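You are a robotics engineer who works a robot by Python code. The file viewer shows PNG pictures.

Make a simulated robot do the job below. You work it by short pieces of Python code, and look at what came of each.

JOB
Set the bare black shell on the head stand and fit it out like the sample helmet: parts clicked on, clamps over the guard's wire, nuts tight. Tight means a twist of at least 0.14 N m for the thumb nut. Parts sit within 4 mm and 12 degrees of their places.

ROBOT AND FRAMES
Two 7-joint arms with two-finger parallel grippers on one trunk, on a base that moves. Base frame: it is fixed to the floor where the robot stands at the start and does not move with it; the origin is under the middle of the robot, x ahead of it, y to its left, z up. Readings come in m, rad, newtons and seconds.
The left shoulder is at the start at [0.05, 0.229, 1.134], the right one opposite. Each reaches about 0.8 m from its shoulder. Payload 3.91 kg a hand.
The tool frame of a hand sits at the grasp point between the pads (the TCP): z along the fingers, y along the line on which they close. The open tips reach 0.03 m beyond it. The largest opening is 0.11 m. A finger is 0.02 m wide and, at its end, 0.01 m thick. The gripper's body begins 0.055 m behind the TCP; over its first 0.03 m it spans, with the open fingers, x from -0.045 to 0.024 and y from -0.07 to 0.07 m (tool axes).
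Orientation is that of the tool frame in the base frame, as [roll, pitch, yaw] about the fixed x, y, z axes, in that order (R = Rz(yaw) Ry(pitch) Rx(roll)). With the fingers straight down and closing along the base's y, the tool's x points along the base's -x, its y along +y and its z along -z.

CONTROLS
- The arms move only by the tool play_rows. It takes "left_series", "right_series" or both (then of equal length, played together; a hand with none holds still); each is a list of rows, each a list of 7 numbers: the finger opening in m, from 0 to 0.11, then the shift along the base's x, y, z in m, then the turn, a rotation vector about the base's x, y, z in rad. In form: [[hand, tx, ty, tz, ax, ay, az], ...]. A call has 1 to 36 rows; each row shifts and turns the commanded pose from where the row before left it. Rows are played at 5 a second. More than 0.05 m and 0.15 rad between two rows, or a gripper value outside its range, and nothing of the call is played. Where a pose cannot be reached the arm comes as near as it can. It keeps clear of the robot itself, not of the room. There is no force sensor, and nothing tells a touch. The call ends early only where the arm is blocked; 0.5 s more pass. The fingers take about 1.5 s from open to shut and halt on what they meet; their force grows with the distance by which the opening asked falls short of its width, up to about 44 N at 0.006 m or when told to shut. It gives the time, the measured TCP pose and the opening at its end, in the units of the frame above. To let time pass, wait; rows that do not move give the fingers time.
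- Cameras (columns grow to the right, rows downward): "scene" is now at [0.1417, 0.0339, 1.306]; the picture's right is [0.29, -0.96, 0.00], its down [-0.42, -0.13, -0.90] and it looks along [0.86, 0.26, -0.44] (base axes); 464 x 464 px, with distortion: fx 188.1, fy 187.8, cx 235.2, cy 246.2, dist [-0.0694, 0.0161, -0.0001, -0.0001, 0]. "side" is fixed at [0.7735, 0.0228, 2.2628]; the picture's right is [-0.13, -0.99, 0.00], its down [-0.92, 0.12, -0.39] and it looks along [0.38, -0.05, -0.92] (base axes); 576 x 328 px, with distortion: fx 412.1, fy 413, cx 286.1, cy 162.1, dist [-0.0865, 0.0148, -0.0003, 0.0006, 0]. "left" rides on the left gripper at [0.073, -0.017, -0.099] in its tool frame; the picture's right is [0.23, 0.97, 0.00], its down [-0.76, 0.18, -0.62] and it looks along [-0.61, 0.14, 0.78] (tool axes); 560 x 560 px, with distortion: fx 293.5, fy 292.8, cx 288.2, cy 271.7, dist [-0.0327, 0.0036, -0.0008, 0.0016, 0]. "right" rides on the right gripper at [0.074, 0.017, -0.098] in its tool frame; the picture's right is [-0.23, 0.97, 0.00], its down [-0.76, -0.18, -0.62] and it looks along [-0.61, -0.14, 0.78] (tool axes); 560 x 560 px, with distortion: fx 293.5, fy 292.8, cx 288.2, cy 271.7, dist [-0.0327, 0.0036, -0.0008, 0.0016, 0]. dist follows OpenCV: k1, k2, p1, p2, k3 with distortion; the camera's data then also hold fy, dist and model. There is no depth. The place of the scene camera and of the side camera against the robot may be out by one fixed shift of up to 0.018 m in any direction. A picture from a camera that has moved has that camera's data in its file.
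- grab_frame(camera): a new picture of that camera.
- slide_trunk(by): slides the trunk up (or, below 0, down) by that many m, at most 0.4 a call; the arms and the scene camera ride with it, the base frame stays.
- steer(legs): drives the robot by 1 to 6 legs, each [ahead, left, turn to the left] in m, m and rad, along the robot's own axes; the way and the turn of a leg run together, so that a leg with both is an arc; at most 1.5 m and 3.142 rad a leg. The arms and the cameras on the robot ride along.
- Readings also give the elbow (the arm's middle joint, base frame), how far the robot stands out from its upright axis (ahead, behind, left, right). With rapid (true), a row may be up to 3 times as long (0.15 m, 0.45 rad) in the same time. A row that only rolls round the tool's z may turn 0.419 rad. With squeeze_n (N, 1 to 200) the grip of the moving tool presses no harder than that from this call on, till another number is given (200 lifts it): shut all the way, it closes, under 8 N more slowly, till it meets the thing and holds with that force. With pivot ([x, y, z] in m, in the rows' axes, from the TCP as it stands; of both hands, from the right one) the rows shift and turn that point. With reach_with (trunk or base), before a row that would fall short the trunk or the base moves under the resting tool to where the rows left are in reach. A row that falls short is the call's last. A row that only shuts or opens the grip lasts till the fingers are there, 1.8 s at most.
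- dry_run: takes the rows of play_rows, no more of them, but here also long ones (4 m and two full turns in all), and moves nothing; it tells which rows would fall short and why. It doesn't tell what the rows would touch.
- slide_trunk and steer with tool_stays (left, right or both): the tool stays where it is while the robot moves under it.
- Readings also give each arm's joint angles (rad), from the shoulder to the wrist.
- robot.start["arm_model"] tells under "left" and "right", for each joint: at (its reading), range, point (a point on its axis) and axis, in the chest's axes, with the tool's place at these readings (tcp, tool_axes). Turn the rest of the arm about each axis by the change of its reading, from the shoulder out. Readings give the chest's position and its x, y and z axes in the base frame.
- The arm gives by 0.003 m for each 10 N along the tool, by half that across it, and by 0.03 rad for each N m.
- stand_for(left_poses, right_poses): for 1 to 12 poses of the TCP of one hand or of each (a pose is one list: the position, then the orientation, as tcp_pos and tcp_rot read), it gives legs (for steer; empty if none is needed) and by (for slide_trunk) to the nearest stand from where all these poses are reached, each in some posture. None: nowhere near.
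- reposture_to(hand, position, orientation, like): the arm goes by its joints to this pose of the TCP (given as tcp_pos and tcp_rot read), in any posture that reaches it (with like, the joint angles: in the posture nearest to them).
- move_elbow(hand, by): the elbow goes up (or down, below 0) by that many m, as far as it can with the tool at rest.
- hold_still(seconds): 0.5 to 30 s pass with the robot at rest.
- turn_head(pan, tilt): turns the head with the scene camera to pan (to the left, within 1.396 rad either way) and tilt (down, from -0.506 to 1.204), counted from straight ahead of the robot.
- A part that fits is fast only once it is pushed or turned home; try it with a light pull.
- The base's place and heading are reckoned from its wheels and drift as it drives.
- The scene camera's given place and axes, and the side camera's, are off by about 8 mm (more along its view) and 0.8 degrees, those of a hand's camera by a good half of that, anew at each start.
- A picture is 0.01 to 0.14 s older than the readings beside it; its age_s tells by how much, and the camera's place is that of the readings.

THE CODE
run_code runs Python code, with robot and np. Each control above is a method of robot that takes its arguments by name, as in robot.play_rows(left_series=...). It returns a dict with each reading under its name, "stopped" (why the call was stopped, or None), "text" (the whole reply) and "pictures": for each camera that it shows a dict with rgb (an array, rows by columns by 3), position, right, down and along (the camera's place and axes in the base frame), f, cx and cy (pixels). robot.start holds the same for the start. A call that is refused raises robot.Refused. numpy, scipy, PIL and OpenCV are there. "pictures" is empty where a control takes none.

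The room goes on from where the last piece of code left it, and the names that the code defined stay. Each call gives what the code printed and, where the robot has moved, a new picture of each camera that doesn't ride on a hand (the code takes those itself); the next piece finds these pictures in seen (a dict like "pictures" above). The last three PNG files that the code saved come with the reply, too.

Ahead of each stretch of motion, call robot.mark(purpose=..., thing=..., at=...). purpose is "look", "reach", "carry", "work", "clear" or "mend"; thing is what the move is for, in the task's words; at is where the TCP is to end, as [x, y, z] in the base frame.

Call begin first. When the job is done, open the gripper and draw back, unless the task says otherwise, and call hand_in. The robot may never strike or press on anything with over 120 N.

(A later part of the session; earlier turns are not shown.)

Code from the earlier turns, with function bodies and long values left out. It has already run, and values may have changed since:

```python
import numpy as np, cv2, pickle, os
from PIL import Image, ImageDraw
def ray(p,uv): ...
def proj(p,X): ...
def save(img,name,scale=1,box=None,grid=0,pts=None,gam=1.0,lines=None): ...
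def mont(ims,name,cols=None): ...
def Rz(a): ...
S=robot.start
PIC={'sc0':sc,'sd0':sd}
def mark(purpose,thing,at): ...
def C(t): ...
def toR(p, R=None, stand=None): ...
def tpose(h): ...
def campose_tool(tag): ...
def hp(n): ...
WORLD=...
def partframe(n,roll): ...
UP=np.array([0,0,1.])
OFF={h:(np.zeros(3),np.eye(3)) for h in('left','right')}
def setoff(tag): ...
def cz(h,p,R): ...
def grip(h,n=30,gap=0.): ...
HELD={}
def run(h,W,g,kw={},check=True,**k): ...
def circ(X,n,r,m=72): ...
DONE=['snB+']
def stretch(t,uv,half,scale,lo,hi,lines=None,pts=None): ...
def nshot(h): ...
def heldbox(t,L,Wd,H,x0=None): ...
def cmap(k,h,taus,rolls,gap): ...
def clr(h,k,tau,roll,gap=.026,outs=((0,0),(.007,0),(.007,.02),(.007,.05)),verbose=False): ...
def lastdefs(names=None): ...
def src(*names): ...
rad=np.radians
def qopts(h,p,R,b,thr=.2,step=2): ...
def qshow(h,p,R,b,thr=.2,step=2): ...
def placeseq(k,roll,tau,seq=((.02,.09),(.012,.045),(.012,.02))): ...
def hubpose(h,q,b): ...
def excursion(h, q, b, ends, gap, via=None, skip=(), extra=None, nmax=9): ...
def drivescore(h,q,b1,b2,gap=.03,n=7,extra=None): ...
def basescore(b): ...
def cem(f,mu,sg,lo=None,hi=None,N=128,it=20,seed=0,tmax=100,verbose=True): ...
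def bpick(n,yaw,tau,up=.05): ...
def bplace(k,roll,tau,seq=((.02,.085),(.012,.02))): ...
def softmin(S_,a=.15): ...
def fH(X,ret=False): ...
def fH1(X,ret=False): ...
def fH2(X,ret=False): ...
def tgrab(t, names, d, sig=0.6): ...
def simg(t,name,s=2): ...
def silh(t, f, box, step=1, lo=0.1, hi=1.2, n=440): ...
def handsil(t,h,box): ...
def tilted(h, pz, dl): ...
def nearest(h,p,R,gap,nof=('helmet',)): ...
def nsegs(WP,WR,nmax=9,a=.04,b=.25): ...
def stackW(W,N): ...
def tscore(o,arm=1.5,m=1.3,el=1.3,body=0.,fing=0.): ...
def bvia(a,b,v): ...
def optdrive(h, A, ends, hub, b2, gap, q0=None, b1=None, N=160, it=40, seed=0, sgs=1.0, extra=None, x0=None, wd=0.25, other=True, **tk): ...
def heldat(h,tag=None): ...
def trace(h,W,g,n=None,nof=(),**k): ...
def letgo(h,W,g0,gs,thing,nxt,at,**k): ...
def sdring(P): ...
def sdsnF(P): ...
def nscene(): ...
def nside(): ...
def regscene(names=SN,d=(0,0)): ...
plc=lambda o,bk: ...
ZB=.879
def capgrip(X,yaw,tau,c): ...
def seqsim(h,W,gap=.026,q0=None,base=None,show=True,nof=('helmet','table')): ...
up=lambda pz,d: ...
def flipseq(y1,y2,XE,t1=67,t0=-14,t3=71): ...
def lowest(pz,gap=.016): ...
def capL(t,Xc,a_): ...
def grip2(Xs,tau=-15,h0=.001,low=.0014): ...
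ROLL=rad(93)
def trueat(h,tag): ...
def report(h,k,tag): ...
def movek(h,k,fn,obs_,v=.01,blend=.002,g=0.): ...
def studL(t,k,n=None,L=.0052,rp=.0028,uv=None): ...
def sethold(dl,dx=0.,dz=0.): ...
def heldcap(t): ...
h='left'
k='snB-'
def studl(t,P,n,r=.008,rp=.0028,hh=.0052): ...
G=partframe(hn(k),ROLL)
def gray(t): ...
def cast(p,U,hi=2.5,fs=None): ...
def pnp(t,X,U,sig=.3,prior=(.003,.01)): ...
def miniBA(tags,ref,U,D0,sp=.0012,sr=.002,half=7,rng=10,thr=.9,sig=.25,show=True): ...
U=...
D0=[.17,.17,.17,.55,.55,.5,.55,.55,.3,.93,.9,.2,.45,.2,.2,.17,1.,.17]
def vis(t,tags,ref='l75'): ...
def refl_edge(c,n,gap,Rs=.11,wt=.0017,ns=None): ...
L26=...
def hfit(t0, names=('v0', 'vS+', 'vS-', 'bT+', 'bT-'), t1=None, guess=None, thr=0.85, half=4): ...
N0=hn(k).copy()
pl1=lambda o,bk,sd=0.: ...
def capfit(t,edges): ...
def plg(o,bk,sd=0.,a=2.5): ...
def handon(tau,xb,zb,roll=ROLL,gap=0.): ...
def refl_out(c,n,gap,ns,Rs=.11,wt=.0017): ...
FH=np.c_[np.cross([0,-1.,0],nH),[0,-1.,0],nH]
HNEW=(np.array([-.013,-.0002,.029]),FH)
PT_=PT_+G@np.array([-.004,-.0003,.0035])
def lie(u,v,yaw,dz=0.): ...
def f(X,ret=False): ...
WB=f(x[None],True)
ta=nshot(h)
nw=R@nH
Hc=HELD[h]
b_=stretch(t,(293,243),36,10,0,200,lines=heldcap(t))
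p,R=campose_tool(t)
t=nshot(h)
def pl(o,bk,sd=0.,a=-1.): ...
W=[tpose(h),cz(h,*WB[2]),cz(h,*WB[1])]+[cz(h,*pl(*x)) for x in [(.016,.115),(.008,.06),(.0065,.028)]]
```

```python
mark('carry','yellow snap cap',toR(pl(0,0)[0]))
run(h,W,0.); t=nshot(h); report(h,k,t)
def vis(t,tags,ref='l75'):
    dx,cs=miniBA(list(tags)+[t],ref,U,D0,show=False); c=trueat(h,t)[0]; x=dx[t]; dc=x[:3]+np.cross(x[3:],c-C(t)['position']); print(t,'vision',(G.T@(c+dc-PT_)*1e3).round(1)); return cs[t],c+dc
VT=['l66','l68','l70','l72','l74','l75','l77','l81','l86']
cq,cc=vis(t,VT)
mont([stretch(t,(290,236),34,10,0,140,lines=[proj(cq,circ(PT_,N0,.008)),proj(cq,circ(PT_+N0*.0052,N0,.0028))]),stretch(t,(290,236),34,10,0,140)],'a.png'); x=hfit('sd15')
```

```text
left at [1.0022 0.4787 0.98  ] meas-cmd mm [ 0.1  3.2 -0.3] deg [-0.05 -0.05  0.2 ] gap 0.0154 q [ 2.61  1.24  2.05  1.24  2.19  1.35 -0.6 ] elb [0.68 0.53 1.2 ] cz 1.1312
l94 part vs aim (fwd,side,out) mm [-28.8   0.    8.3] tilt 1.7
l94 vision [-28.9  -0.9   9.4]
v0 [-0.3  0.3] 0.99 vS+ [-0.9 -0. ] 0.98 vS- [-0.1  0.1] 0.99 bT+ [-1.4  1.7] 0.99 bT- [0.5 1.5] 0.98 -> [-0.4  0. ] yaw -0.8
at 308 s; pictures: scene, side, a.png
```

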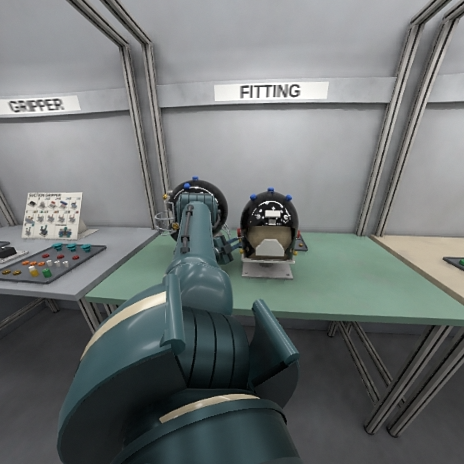

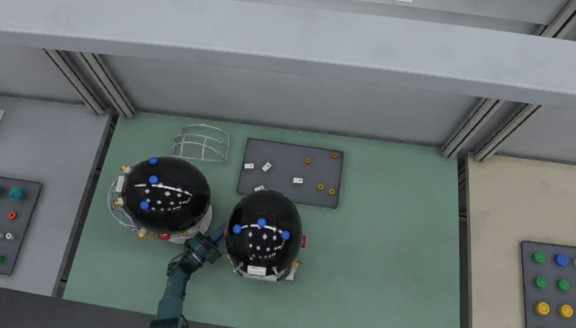

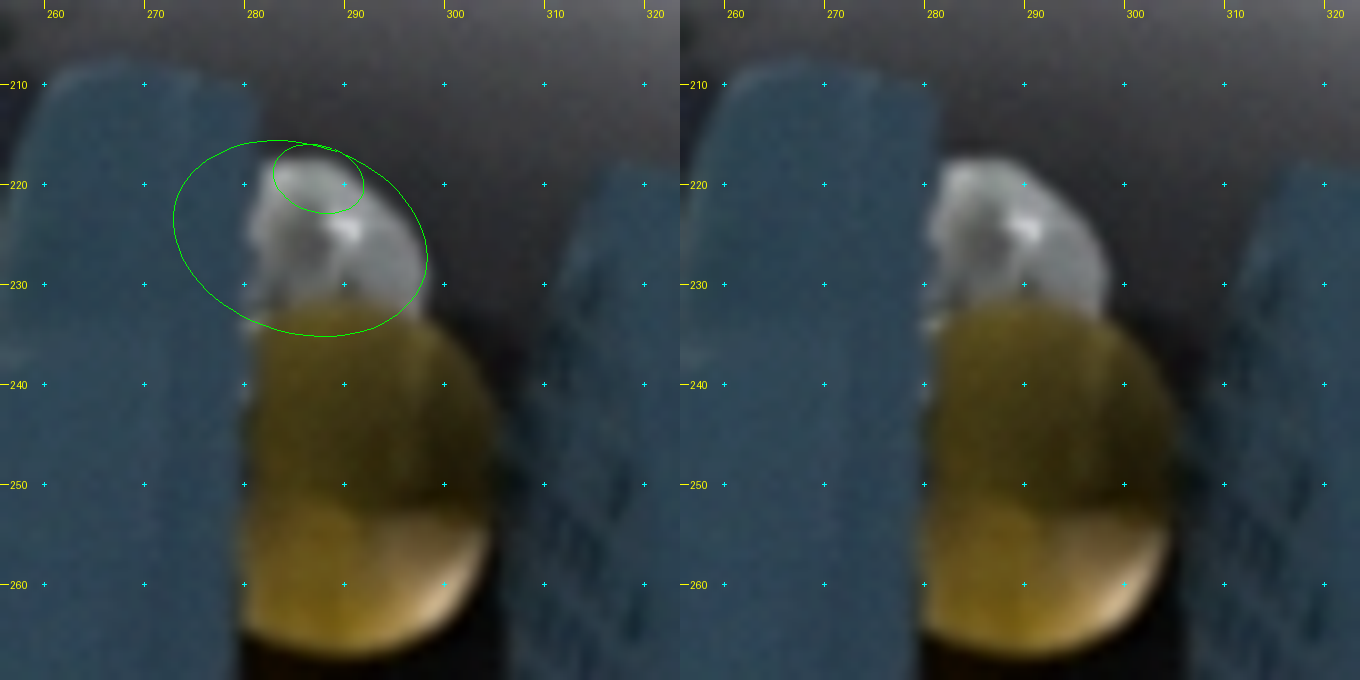

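```python
PT_=PT_-G[:,0]*.0009
def setoffv(t,cc):
    setoff(t); OFF[h]=(OFF[h][0]-(cc-trueat(h,t)[0])*.7,OFF[h][1])
setoffv(t,cc)
mark('work','yellow snap cap',toR(pl(0,0)[0]))
t=movek(h,k,pl,[(.0072,0.)],v=.025); cq,cc=vis(t,VT)
mont([stretch(t,(290,258),26,12,0,140,lines=[proj(cq,circ(PT_,N0,.008)),proj(cq,circ(PT_-N0*.0017,N0,.008))]),stretch(t,(290,275),26,12,0,36,lines=refl_out(HELD[h][0],HELD[h][1][:,2],.0072,HELD[h][1][:,2]))],'a.png')
```

```text
offset cmd-true mm [-0.1 -3.3 -0.2] deg [ 0.01  0.04 -0.15]
left at [1.0283 0.4657 0.9795] meas-cmd mm [1.4 3.1 0.3] deg [-0.08  0.07  0.3 ] gap 0.0154 q [ 2.59  1.3   2.17  1.11  2.12  1.23 -0.59] elb [0.68 0.54 1.18] cz 1.1312
l95 part vs aim (fwd,side,out) mm [0.4 0.7 6.8] tilt 1.8
l95 vision [0.4 0.3 7.3]
at 309 s; pictures: scene, side, a.png
```

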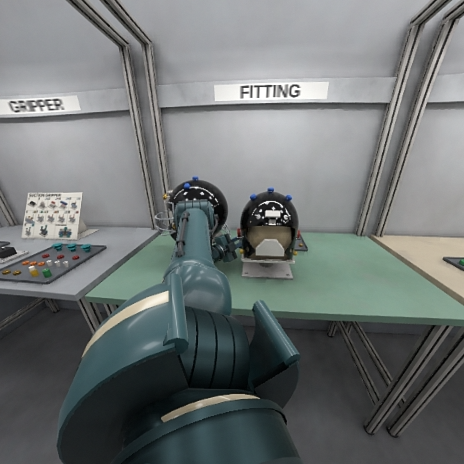

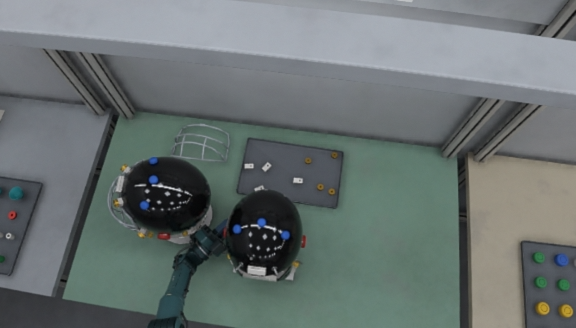

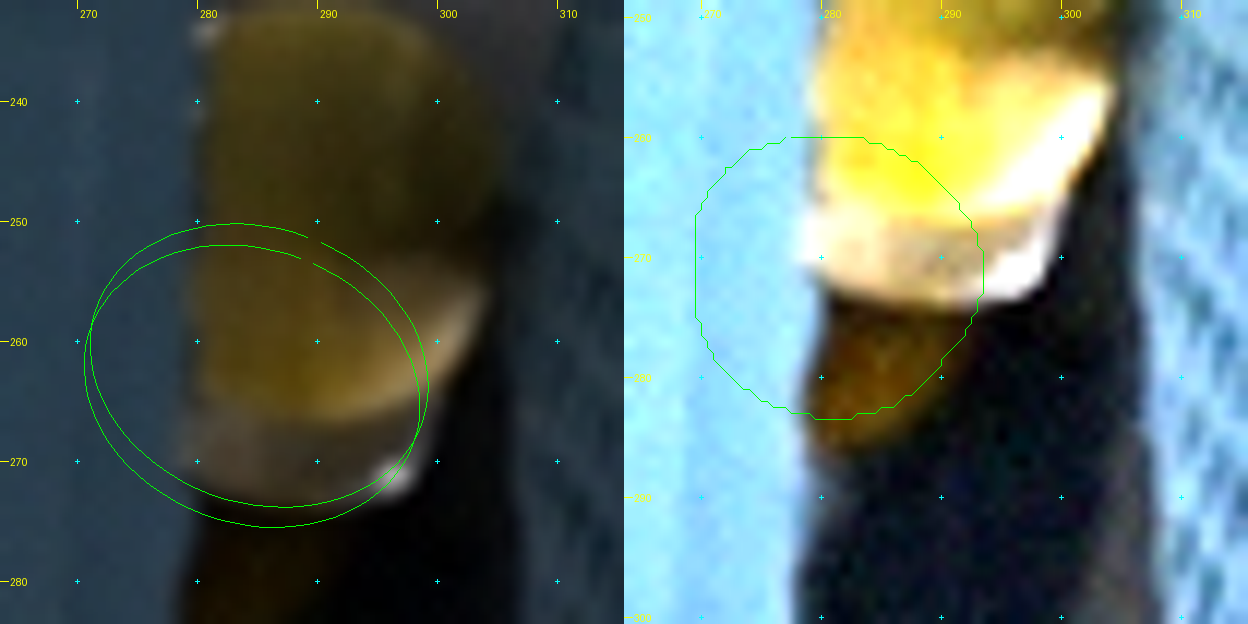

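```python
t=movek(h,k,pl,[(.002,-.0004,0.),(-.005,-.0005,0.),(-.0185,-.0005,.001,0.)],v=.012); cq,cc=vis(t,VT)
mont([stretch(t,(290,252),26,12,0,120),stretch(t,(290,275),26,12,0,36,lines=refl_out(HELD[h][0],HELD[h][1][:,2],0.,HELD[h][1][:,2]))],'a.png'); x=hfit('sd15')
```

```text
left at [1.0224 0.4551 0.9834] meas-cmd mm [ 3.4 14.4 -5.7] deg [0.4  0.96 2.22] gap 0.0154 q [ 2.6   1.24  2.15  1.2   2.17  1.22 -0.62] elb [0.68 0.53 1.2 ] cz 1.1315
l96 part vs aim (fwd,side,out) mm [ 1.   1.8 -4.5] tilt 3.1
l96 vision [ 1.   1.1 -4. ]
v0 [-1.8 -3.9] 0.96 vS+ [-1.6 -3.9] 0.97 vS- [-0.2 -3.7] 0.95 bT+ [-2.8 -1.3] 0.98 bT- [ 0.6 -0.8] 1.00 -> [-1.1 -4. ] yaw -1.4
at 310 s; pictures: scene, side, a.png
```

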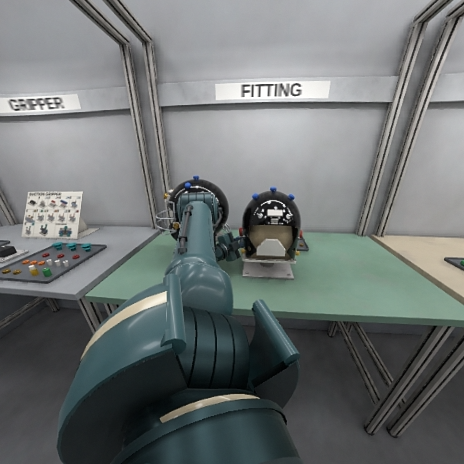

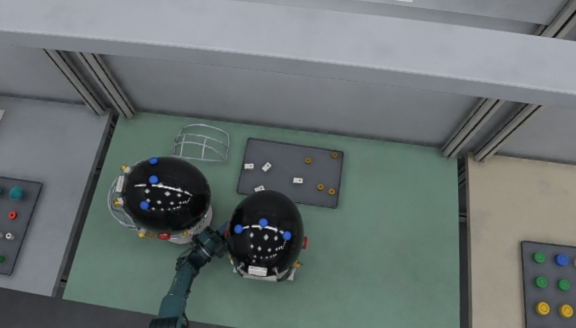

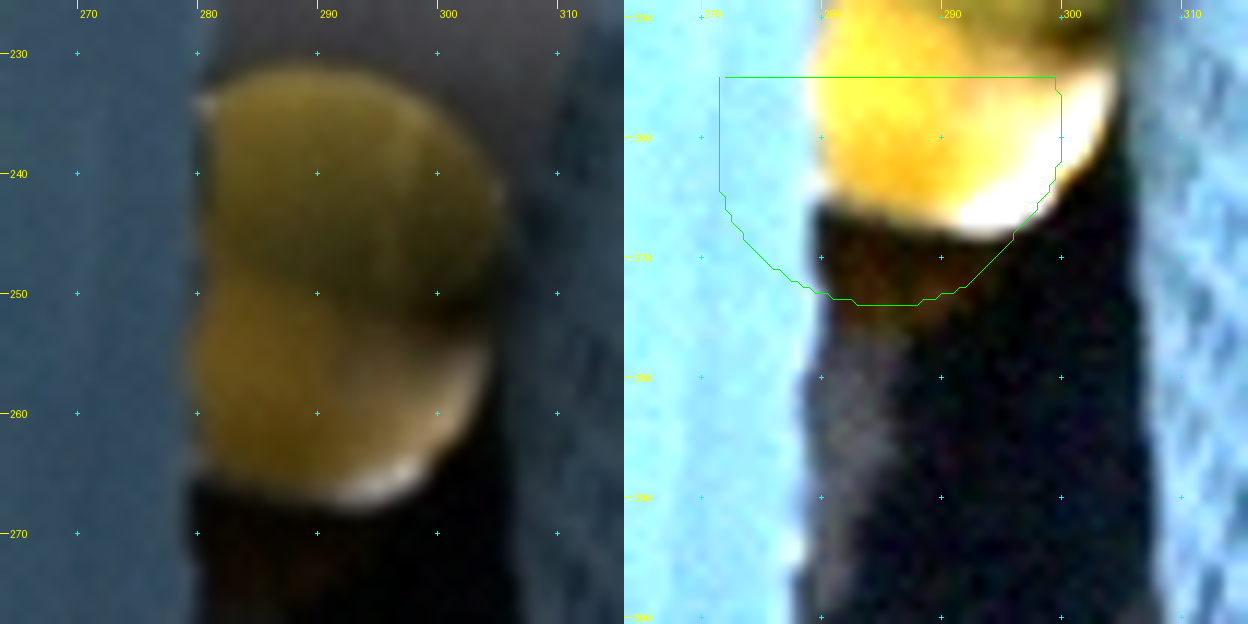

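```python
t=movek(h,k,pl,[(.007,0.,0.)],v=.02); cq,cc=vis(t,VT)
mont([stretch(t,(290,252),26,12,0,120),stretch(t,(290,275),26,12,0,36)],'a.png'); x=hfit('sd15')
```

```text
left at [1.0261 0.4628 0.9824] meas-cmd mm [-0.8  0.4  3.1] deg [-0.1 -0.4 -0.4] gap 0.0154 q [ 2.59  1.3   2.17  1.11  2.12  1.24 -0.58] elb [0.68 0.53 1.18] cz 1.1317
l97 part vs aim (fwd,side,out) mm [ 0.2 -0.9  2. ] tilt 1.0
l97 vision [ 0.5 -1.2  1.6]
v0 [-0.6  0.6] 0.98 vS+ [-1.4  0.4] 0.97 vS- [0.2 0.7] 0.97 bT+ [-2.3  3.3] 0.99 bT- [0.5 3.4] 0.99 -> [-0.7  0.5] yaw -1.4
at 311 s; pictures: scene, side, a.png
```

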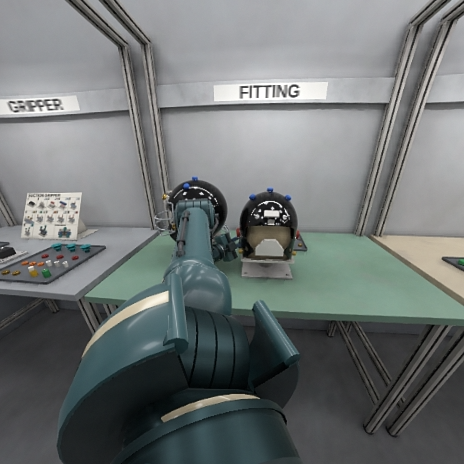

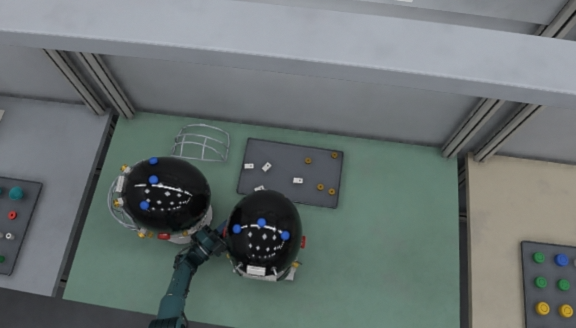

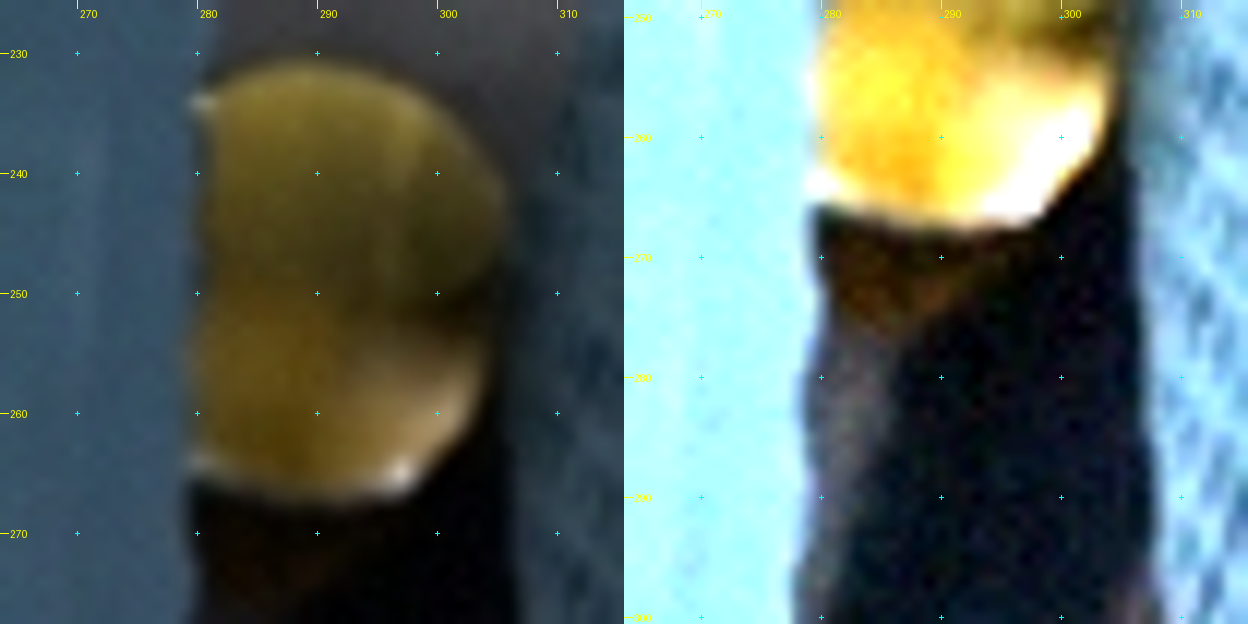

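```python
DONE.append('snB-'); open('lib26.py','w').write(L26)
Xg=np.array([1.30,.60,.90]); L=[]
for t_ in PIC:
    if t_[0] in 'rl' and t_[1:].isdigit() or t_[:2] in('sc','sd') and t_[2:].isdigit():
        try: p=C(t_)
        except Exception as e: continue
        d=Xg-p['position']; 
        if d@p['along']<.6*np.linalg.norm(d): continue
        uv=proj(p,Xg); H_,W_=p['rgb'].shape[:2]
        if not(0<uv[0]<W_ and 0<uv[1]<H_): continue
        # hidden by helmets?
        s=np.linspace(.05,.9,60)[:,None]; P=p['position']+s*d; vis_=min(WORLD['sample'](P).min(),WORLD['helmet'](P).min())
        if vis_>-.02 and (t_[0]=='s' or uv[1]<310): L.append((t_,round(np.linalg.norm(d),2),uv.round().astype(int).tolist(),round(vis_,2),p['position'].round(2).tolist()))
for l in L: print(l)
```

```text
('sc0', np.float64(1.35), [261, 221], np.float32(0.01), [0.12, 0.07, 1.31])
('sd0', np.float64(1.53), [205, 152], np.float32(0.05), [0.74, 0.23, 2.27])
('sd1', np.float64(1.53), [205, 152], np.float32(0.05), [0.74, 0.23, 2.27])
('l3', np.float64(0.66), [383, 295], np.float32(0.03), [0.93, 0.31, 1.35])
('sd2', np.float64(1.53), [205, 152], np.float32(0.05), [0.74, 0.23, 2.27])
('r3', np.float64(1.04), [306, 288], np.float32(0.2), [1.17, -0.41, 1.11])
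('r6', np.float64(0.95), [306, 304], np.float32(0.2), [1.23, -0.33, 1.07])
('sd3', np.float64(1.53), [205, 152], np.float32(0.05), [0.74, 0.23, 2.27])
('r7', np.float64(0.94), [356, 280], np.float32(0.2), [1.26, -0.34, 0.98])
('r8', np.float64(0.93), [349, 288], np.float32(0.2), [1.25, -0.33, 0.98])
('r9', np.float64(0.94), [352, 287], np.float32(0.2), [1.25, -0.33, 1.0])
('sd4', np.float64(1.53), [205, 152], np.float32(0.05), [0.74, 0.23, 2.27])
('r10', np.float64(0.92), [322, 123], np.float32(0.2), [1.24, -0.31, 1.0])
('sd5', np.float64(1.53), [205, 152], np.float32(0.05), [0.74, 0.23, 2.27])
('r11', np.float64(0.9), [318, 128], np.float32(0.2), [1.26, -0.3, 0.98])
('sd6', np.float64(1.53), [205, 152], np.float32(0.05), [0.74, 0.23, 2.27])
('sd7', np.float64(1.53), [205, 152], np.float32(0.05), [0.74, 0.23, 2.27])
('sd8', np.float64(1.53), [205, 152], np.float32(0.05), [0.74, 0.23, 2.27])
('r14', np.float64(1.11), [308, 1], np.float32(0.14), [1.09, -0.48, 1.01])
('sd9', np.float64(1.53), [205, 152], np.float32(0.05), [0.74, 0.23, 2.27])
('sd10', np.float64(1.53), [205, 152], np.float32(0.05), [0.74, 0.23, 2.27])
('sd11', np.float64(1.53), [205, 152], np.float32(0.05), [0.74, 0.23, 2.27])
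('sd12', np.float64(1.53), [205, 152], np.float32(0.05), [0.74, 0.23, 2.27])
('sd13', np.float64(1.53), [205, 152], np.float32(0.05), [0.74, 0.23, 2.27])
('r15', np.float64(1.11), [308, 1], np.float32(0.14), [1.09, -0.48, 1.01])
('r16', np.float64(0.59), [62, 12], np.float32(0.1), [1.18, 0.08, 1.14])
('sd14', np.float64(1.53), [205, 152], np.float32(0.05), [0.74, 0.23, 2.27])
('r19', np.float64(0.58), [65, 118], np.float32(0.05), [1.09, 0.06, 0.96])
('r20', np.float64(0.56), [53, 124], np.float32(0.04), [1.09, 0.08, 0.95])
('r21', np.float64(0.56), [58, 125], np.float32(0.03), [1.09, 0.09, 0.96])
('r22', np.float64(0.56), [56, 123], np.float32(0.04), [1.09, 0.08, 0.95])
('sd15', np.float64(1.53), [205, 152], np.float32(0.05), [0.74, 0.23, 2.27])
('sd16', np.float64(1.53), [205, 152], np.float32(0.05), [0.74, 0.23, 2.27])
('r30', np.float64(0.44), [258, 302], np.float32(0.09), [1.18, 0.19, 0.99])
('r35', np.float64(0.28), [415, 14], np.float32(0.13), [1.23, 0.38, 1.06])
('r42', np.float64(0.35), [123, 12], np.float32(0.2), [1.32, 0.29, 1.07])
('r44', np.float64(0.68), [472, 301], np.float32(0.01), [1.01, 0.12, 1.29])
('r47', np.float64(0.42), [66, 172], np.float32(0.17), [1.26, 0.25, 1.12])
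('r48', np.float64(0.29), [42, 217], np.float32(0.2), [1.31, 0.36, 1.06])
('r49', np.float64(0.28), [14, 206], np.float32(0.2), [1.31, 0.36, 1.04])
('r50', np.float64(0.6), [521, 3], np.float32(0.02), [0.98, 0.41, 1.37])
('r51', np.float64(0.58), [531, 15], np.float32(0.02), [0.97, 0.42, 1.34])
('r52', np.float64(0.58), [536, 2], np.float32(0.01), [0.97, 0.42, 1.34])
('sc24', np.float64(1.09), [109, 253], np.float32(0.0), [0.38, 0.18, 1.31])
('r56', np.float64(0.73), [184, 172], np.float32(-0.01), [0.74, 0.31, 1.26])
('r57', np.float64(0.7), [185, 196], np.float32(-0.01), [0.77, 0.31, 1.25])
('r58', np.float64(0.71), [184, 190], np.float32(-0.01), [0.77, 0.31, 1.26])
('r59', np.float64(0.71), [184, 190], np.float32(-0.01), [0.77, 0.31, 1.26])
('sc25', np.float64(1.09), [109, 253], np.float32(0.0), [0.38, 0.18, 1.31])
('sd25', np.float64(1.53), [205, 152], np.float32(0.05), [0.74, 0.23, 2.27])
('r60', np.float64(0.71), [184, 189], np.float32(-0.01), [0.76, 0.31, 1.26])
('r61', np.float64(0.8), [200, 175], np.float32(0.01), [0.66, 0.31, 1.29])
('sc27', np.float64(1.12), [221, 234], np.float32(-0.0), [0.28, 0.37, 1.31])
('sd26', np.float64(1.53), [205, 152], np.float32(0.05), [0.74, 0.23, 2.27])
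('sc28', np.float64(0.96), [179, 250], np.float32(-0.01), [0.52, 0.21, 1.3])
('sc29', np.float64(1.1), [231, 235], np.float32(-0.0), [0.3, 0.36, 1.3])
('sc31', np.float64(1.17), [227, 231], np.float32(-0.0), [0.22, 0.46, 1.3])
('sc32', np.float64(1.12), [217, 234], np.float32(-0.0), [0.28, 0.39, 1.31])
('sd27', np.float64(1.53), [205, 152], np.float32(0.05), [0.74, 0.23, 2.27])
('sc33', np.float64(1.12), [217, 234], np.float32(-0.0), [0.28, 0.39, 1.31])
('sc34', np.float64(1.12), [217, 234], np.float32(-0.0), [0.28, 0.39, 1.31])
('sd28', np.float64(1.53), [205, 152], np.float32(0.05), [0.74, 0.23, 2.27])
at 311 s; pictures: none, as the robot has not moved
```

```python
def gv(t_,X=Xg,sz=.15,out=600,gam=.8):
    p=C(t_); uv=proj(p,X); hf=int(sz*p['f']/np.linalg.norm(X-p['position'])); H_,W_=p['rgb'].shape[:2]
    x0=int(np.clip(uv[0]-hf,0,W_-2*hf)); y0=int(np.clip(uv[1]-hf,0,H_-2*hf)); im=save(p,None,out/(2*hf),(x0,y0,x0+2*hf,y0+2*hf),grid=20 if hf>50 else 10,gam=gam); ImageDraw.Draw(im).text((5,out-15),t_,fill=(255,255,255)); return im
mont([gv(t_) for t_ in ['sd28','r30','r35','r47','r48','r49','r19','r42','r44']],'a.png',3)
```

```text
at 311 s; pictures: a.png
```

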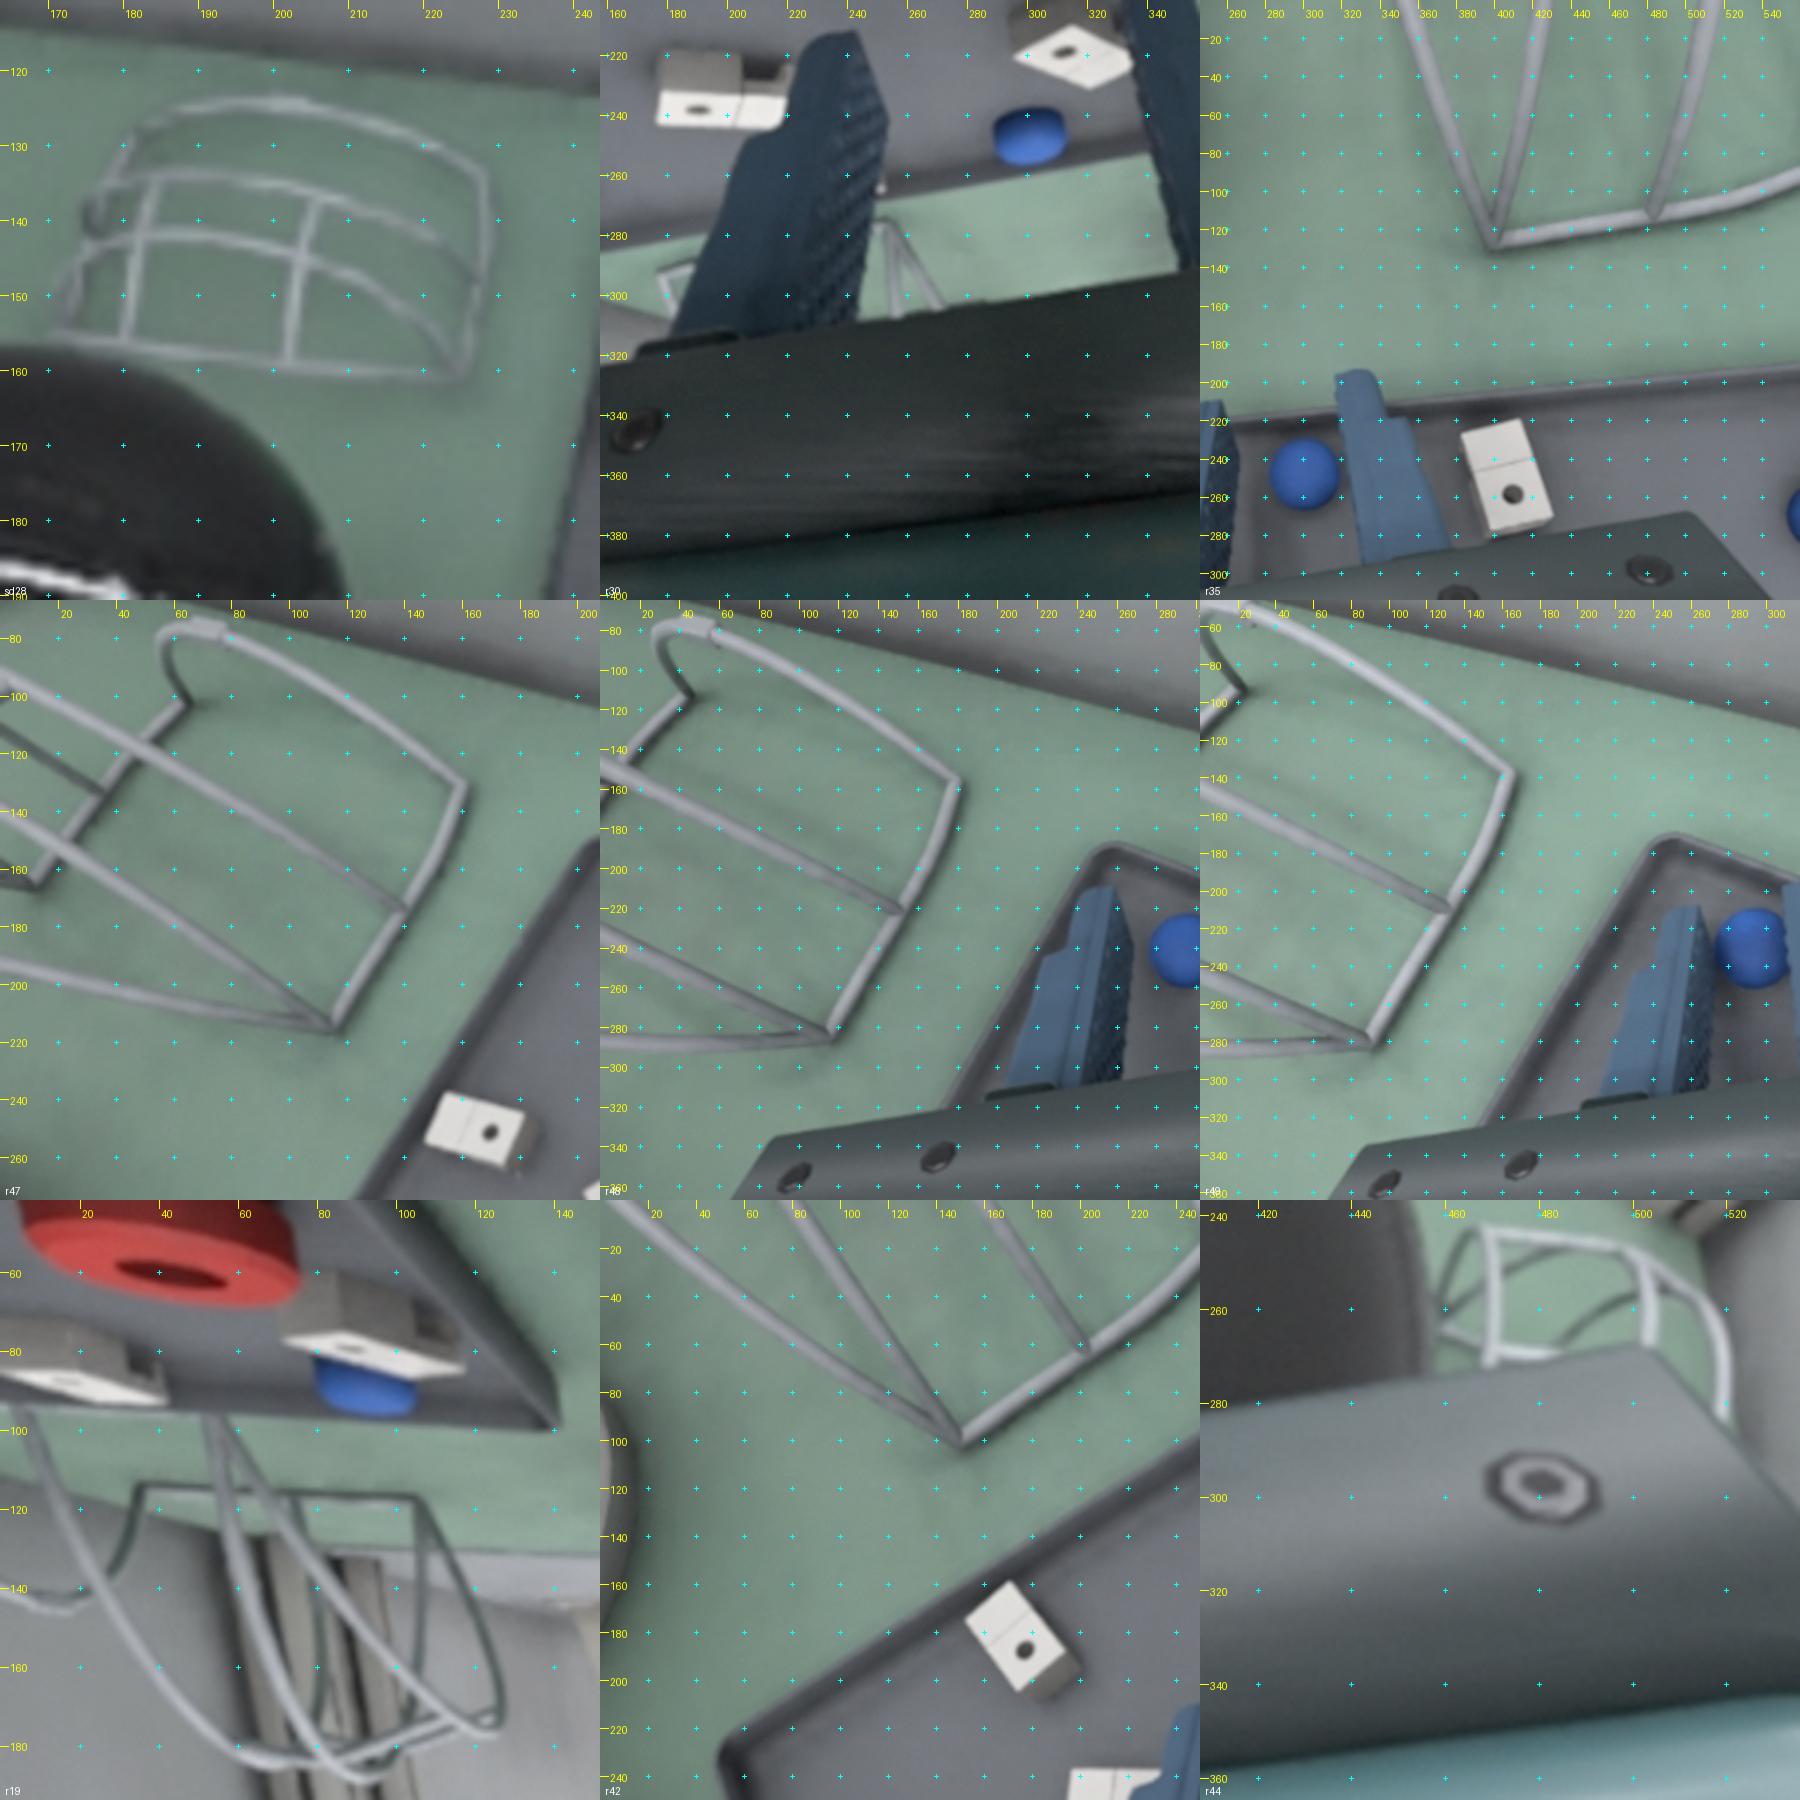

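```python
GP={'Ta':{'r47':(160.5,131),'r48':(178,156),'r49':(163.5,138),'sd28':(227.8,134.3)},
'Ma':{'r47':(140,175),'r48':(153,222),'r49':(130,211),'r35':(483,113),'r42':(202,64),'sd28':(227,148)},
'Ba':{'r47':(116,215),'r48':(116,286),'r49':(88,281),'r35':(400,128),'r42':(151,101),'sd28':(225.3,161.3),'r30':(252,276)},
'Tb':{'r47':(65,103),'r48':(44,113),'r49':(22,94),'r19':(35,115),'sd28':(181.5,128.5)},
'Mb':{'r47':(37,133),'r48':(12,146),'r19':(74,116),'sd28':(175.5,141.5)},
'Bb':{'r47':(13,166),'r19':(105,117),'sd28':(171,155)},
'Sl':{'r47':(71.5,76.5),'r48':(48,78),'sd28':(202,124.3),'r19':(14,145)}}
def tri2(d):
    A=np.zeros((3,3));b=np.zeros(3)
    for t_,uv in d.items():
        o,r=ray(C(t_),uv); M=np.eye(3)-np.outer(r,r); w=1/max(.2,np.linalg.norm(o-Xg))**2; A+=M*w; b+=M@o*w
    X=np.linalg.solve(A,b); return X,{t_:(proj(C(t_),X)-uv).round(1).tolist() for t_,uv in d.items()}
GX={}
for n,d in GP.items(): GX[n],r=tri2(d); print(n,GX[n].round(4),r)
Xs=np.array([1.0637,.75,1.09])
mont([gv(t_,Xs,.15,600,.7) for t_ in ['sd28','sc26','sc27','sc31','sc32','sc0']],'a.png',3)
mont([gv(t_,hp('hook'),.06,600,.7) for t_ in ['r44','r46','r50','r56','r58','r60','r61','sc26','sd28']],'b.png',3)
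```

```text
Ta [1.39   0.5335 0.8853] {'r47': [-1.1, 0.0], 'r48': [0.0, -0.4], 'r49': [0.7, 0.4], 'sd28': [0.2, -0.6]}
Ma [1.3331 0.5233 0.884 ] {'r47': [-0.4, -0.3], 'r48': [-2.5, -0.1], 'r49': [2.5, 0.4], 'r35': [-0.4, 0.8], 'r42': [0.1, -1.2], 'sd28': [0.8, -0.1]}
Ba [1.281  0.5213 0.8842] {'r47': [-1.3, 0.1], 'r48': [-1.3, -1.1], 'r49': [3.6, 0.2], 'r35': [0.0, 1.0], 'r42': [-1.4, -1.0], 'sd28': [0.4, -0.4], 'r30': [1.2, 0.4]}
Tb [1.3891 0.711  0.8835] {'r47': [-0.7, -0.3], 'r48': [-0.2, -0.2], 'r49': [0.5, 0.4], 'r19': [-0.0, -0.2], 'sd28': [0.6, 0.2]}
Mb [1.3429 0.7355 0.8764] {'r47': [1.3, -3.6], 'r48': [-2.6, 3.1], 'r19': [-4.4, -2.3], 'sd28': [-2.0, -1.8]}
Bb [1.2816 0.7271 0.8795] {'r47': [-0.7, -0.0], 'r19': [-0.4, -0.6], 'sd28': [0.6, -0.5]}
Sl [1.391  0.6253 0.9367] {'r47': [-0.4, 0.7], 'r48': [-0.7, -0.1], 'sd28': [-0.4, -0.0], 'r19': [-2.6, -0.6]}
at 311 s; pictures: a.png, b.png
```

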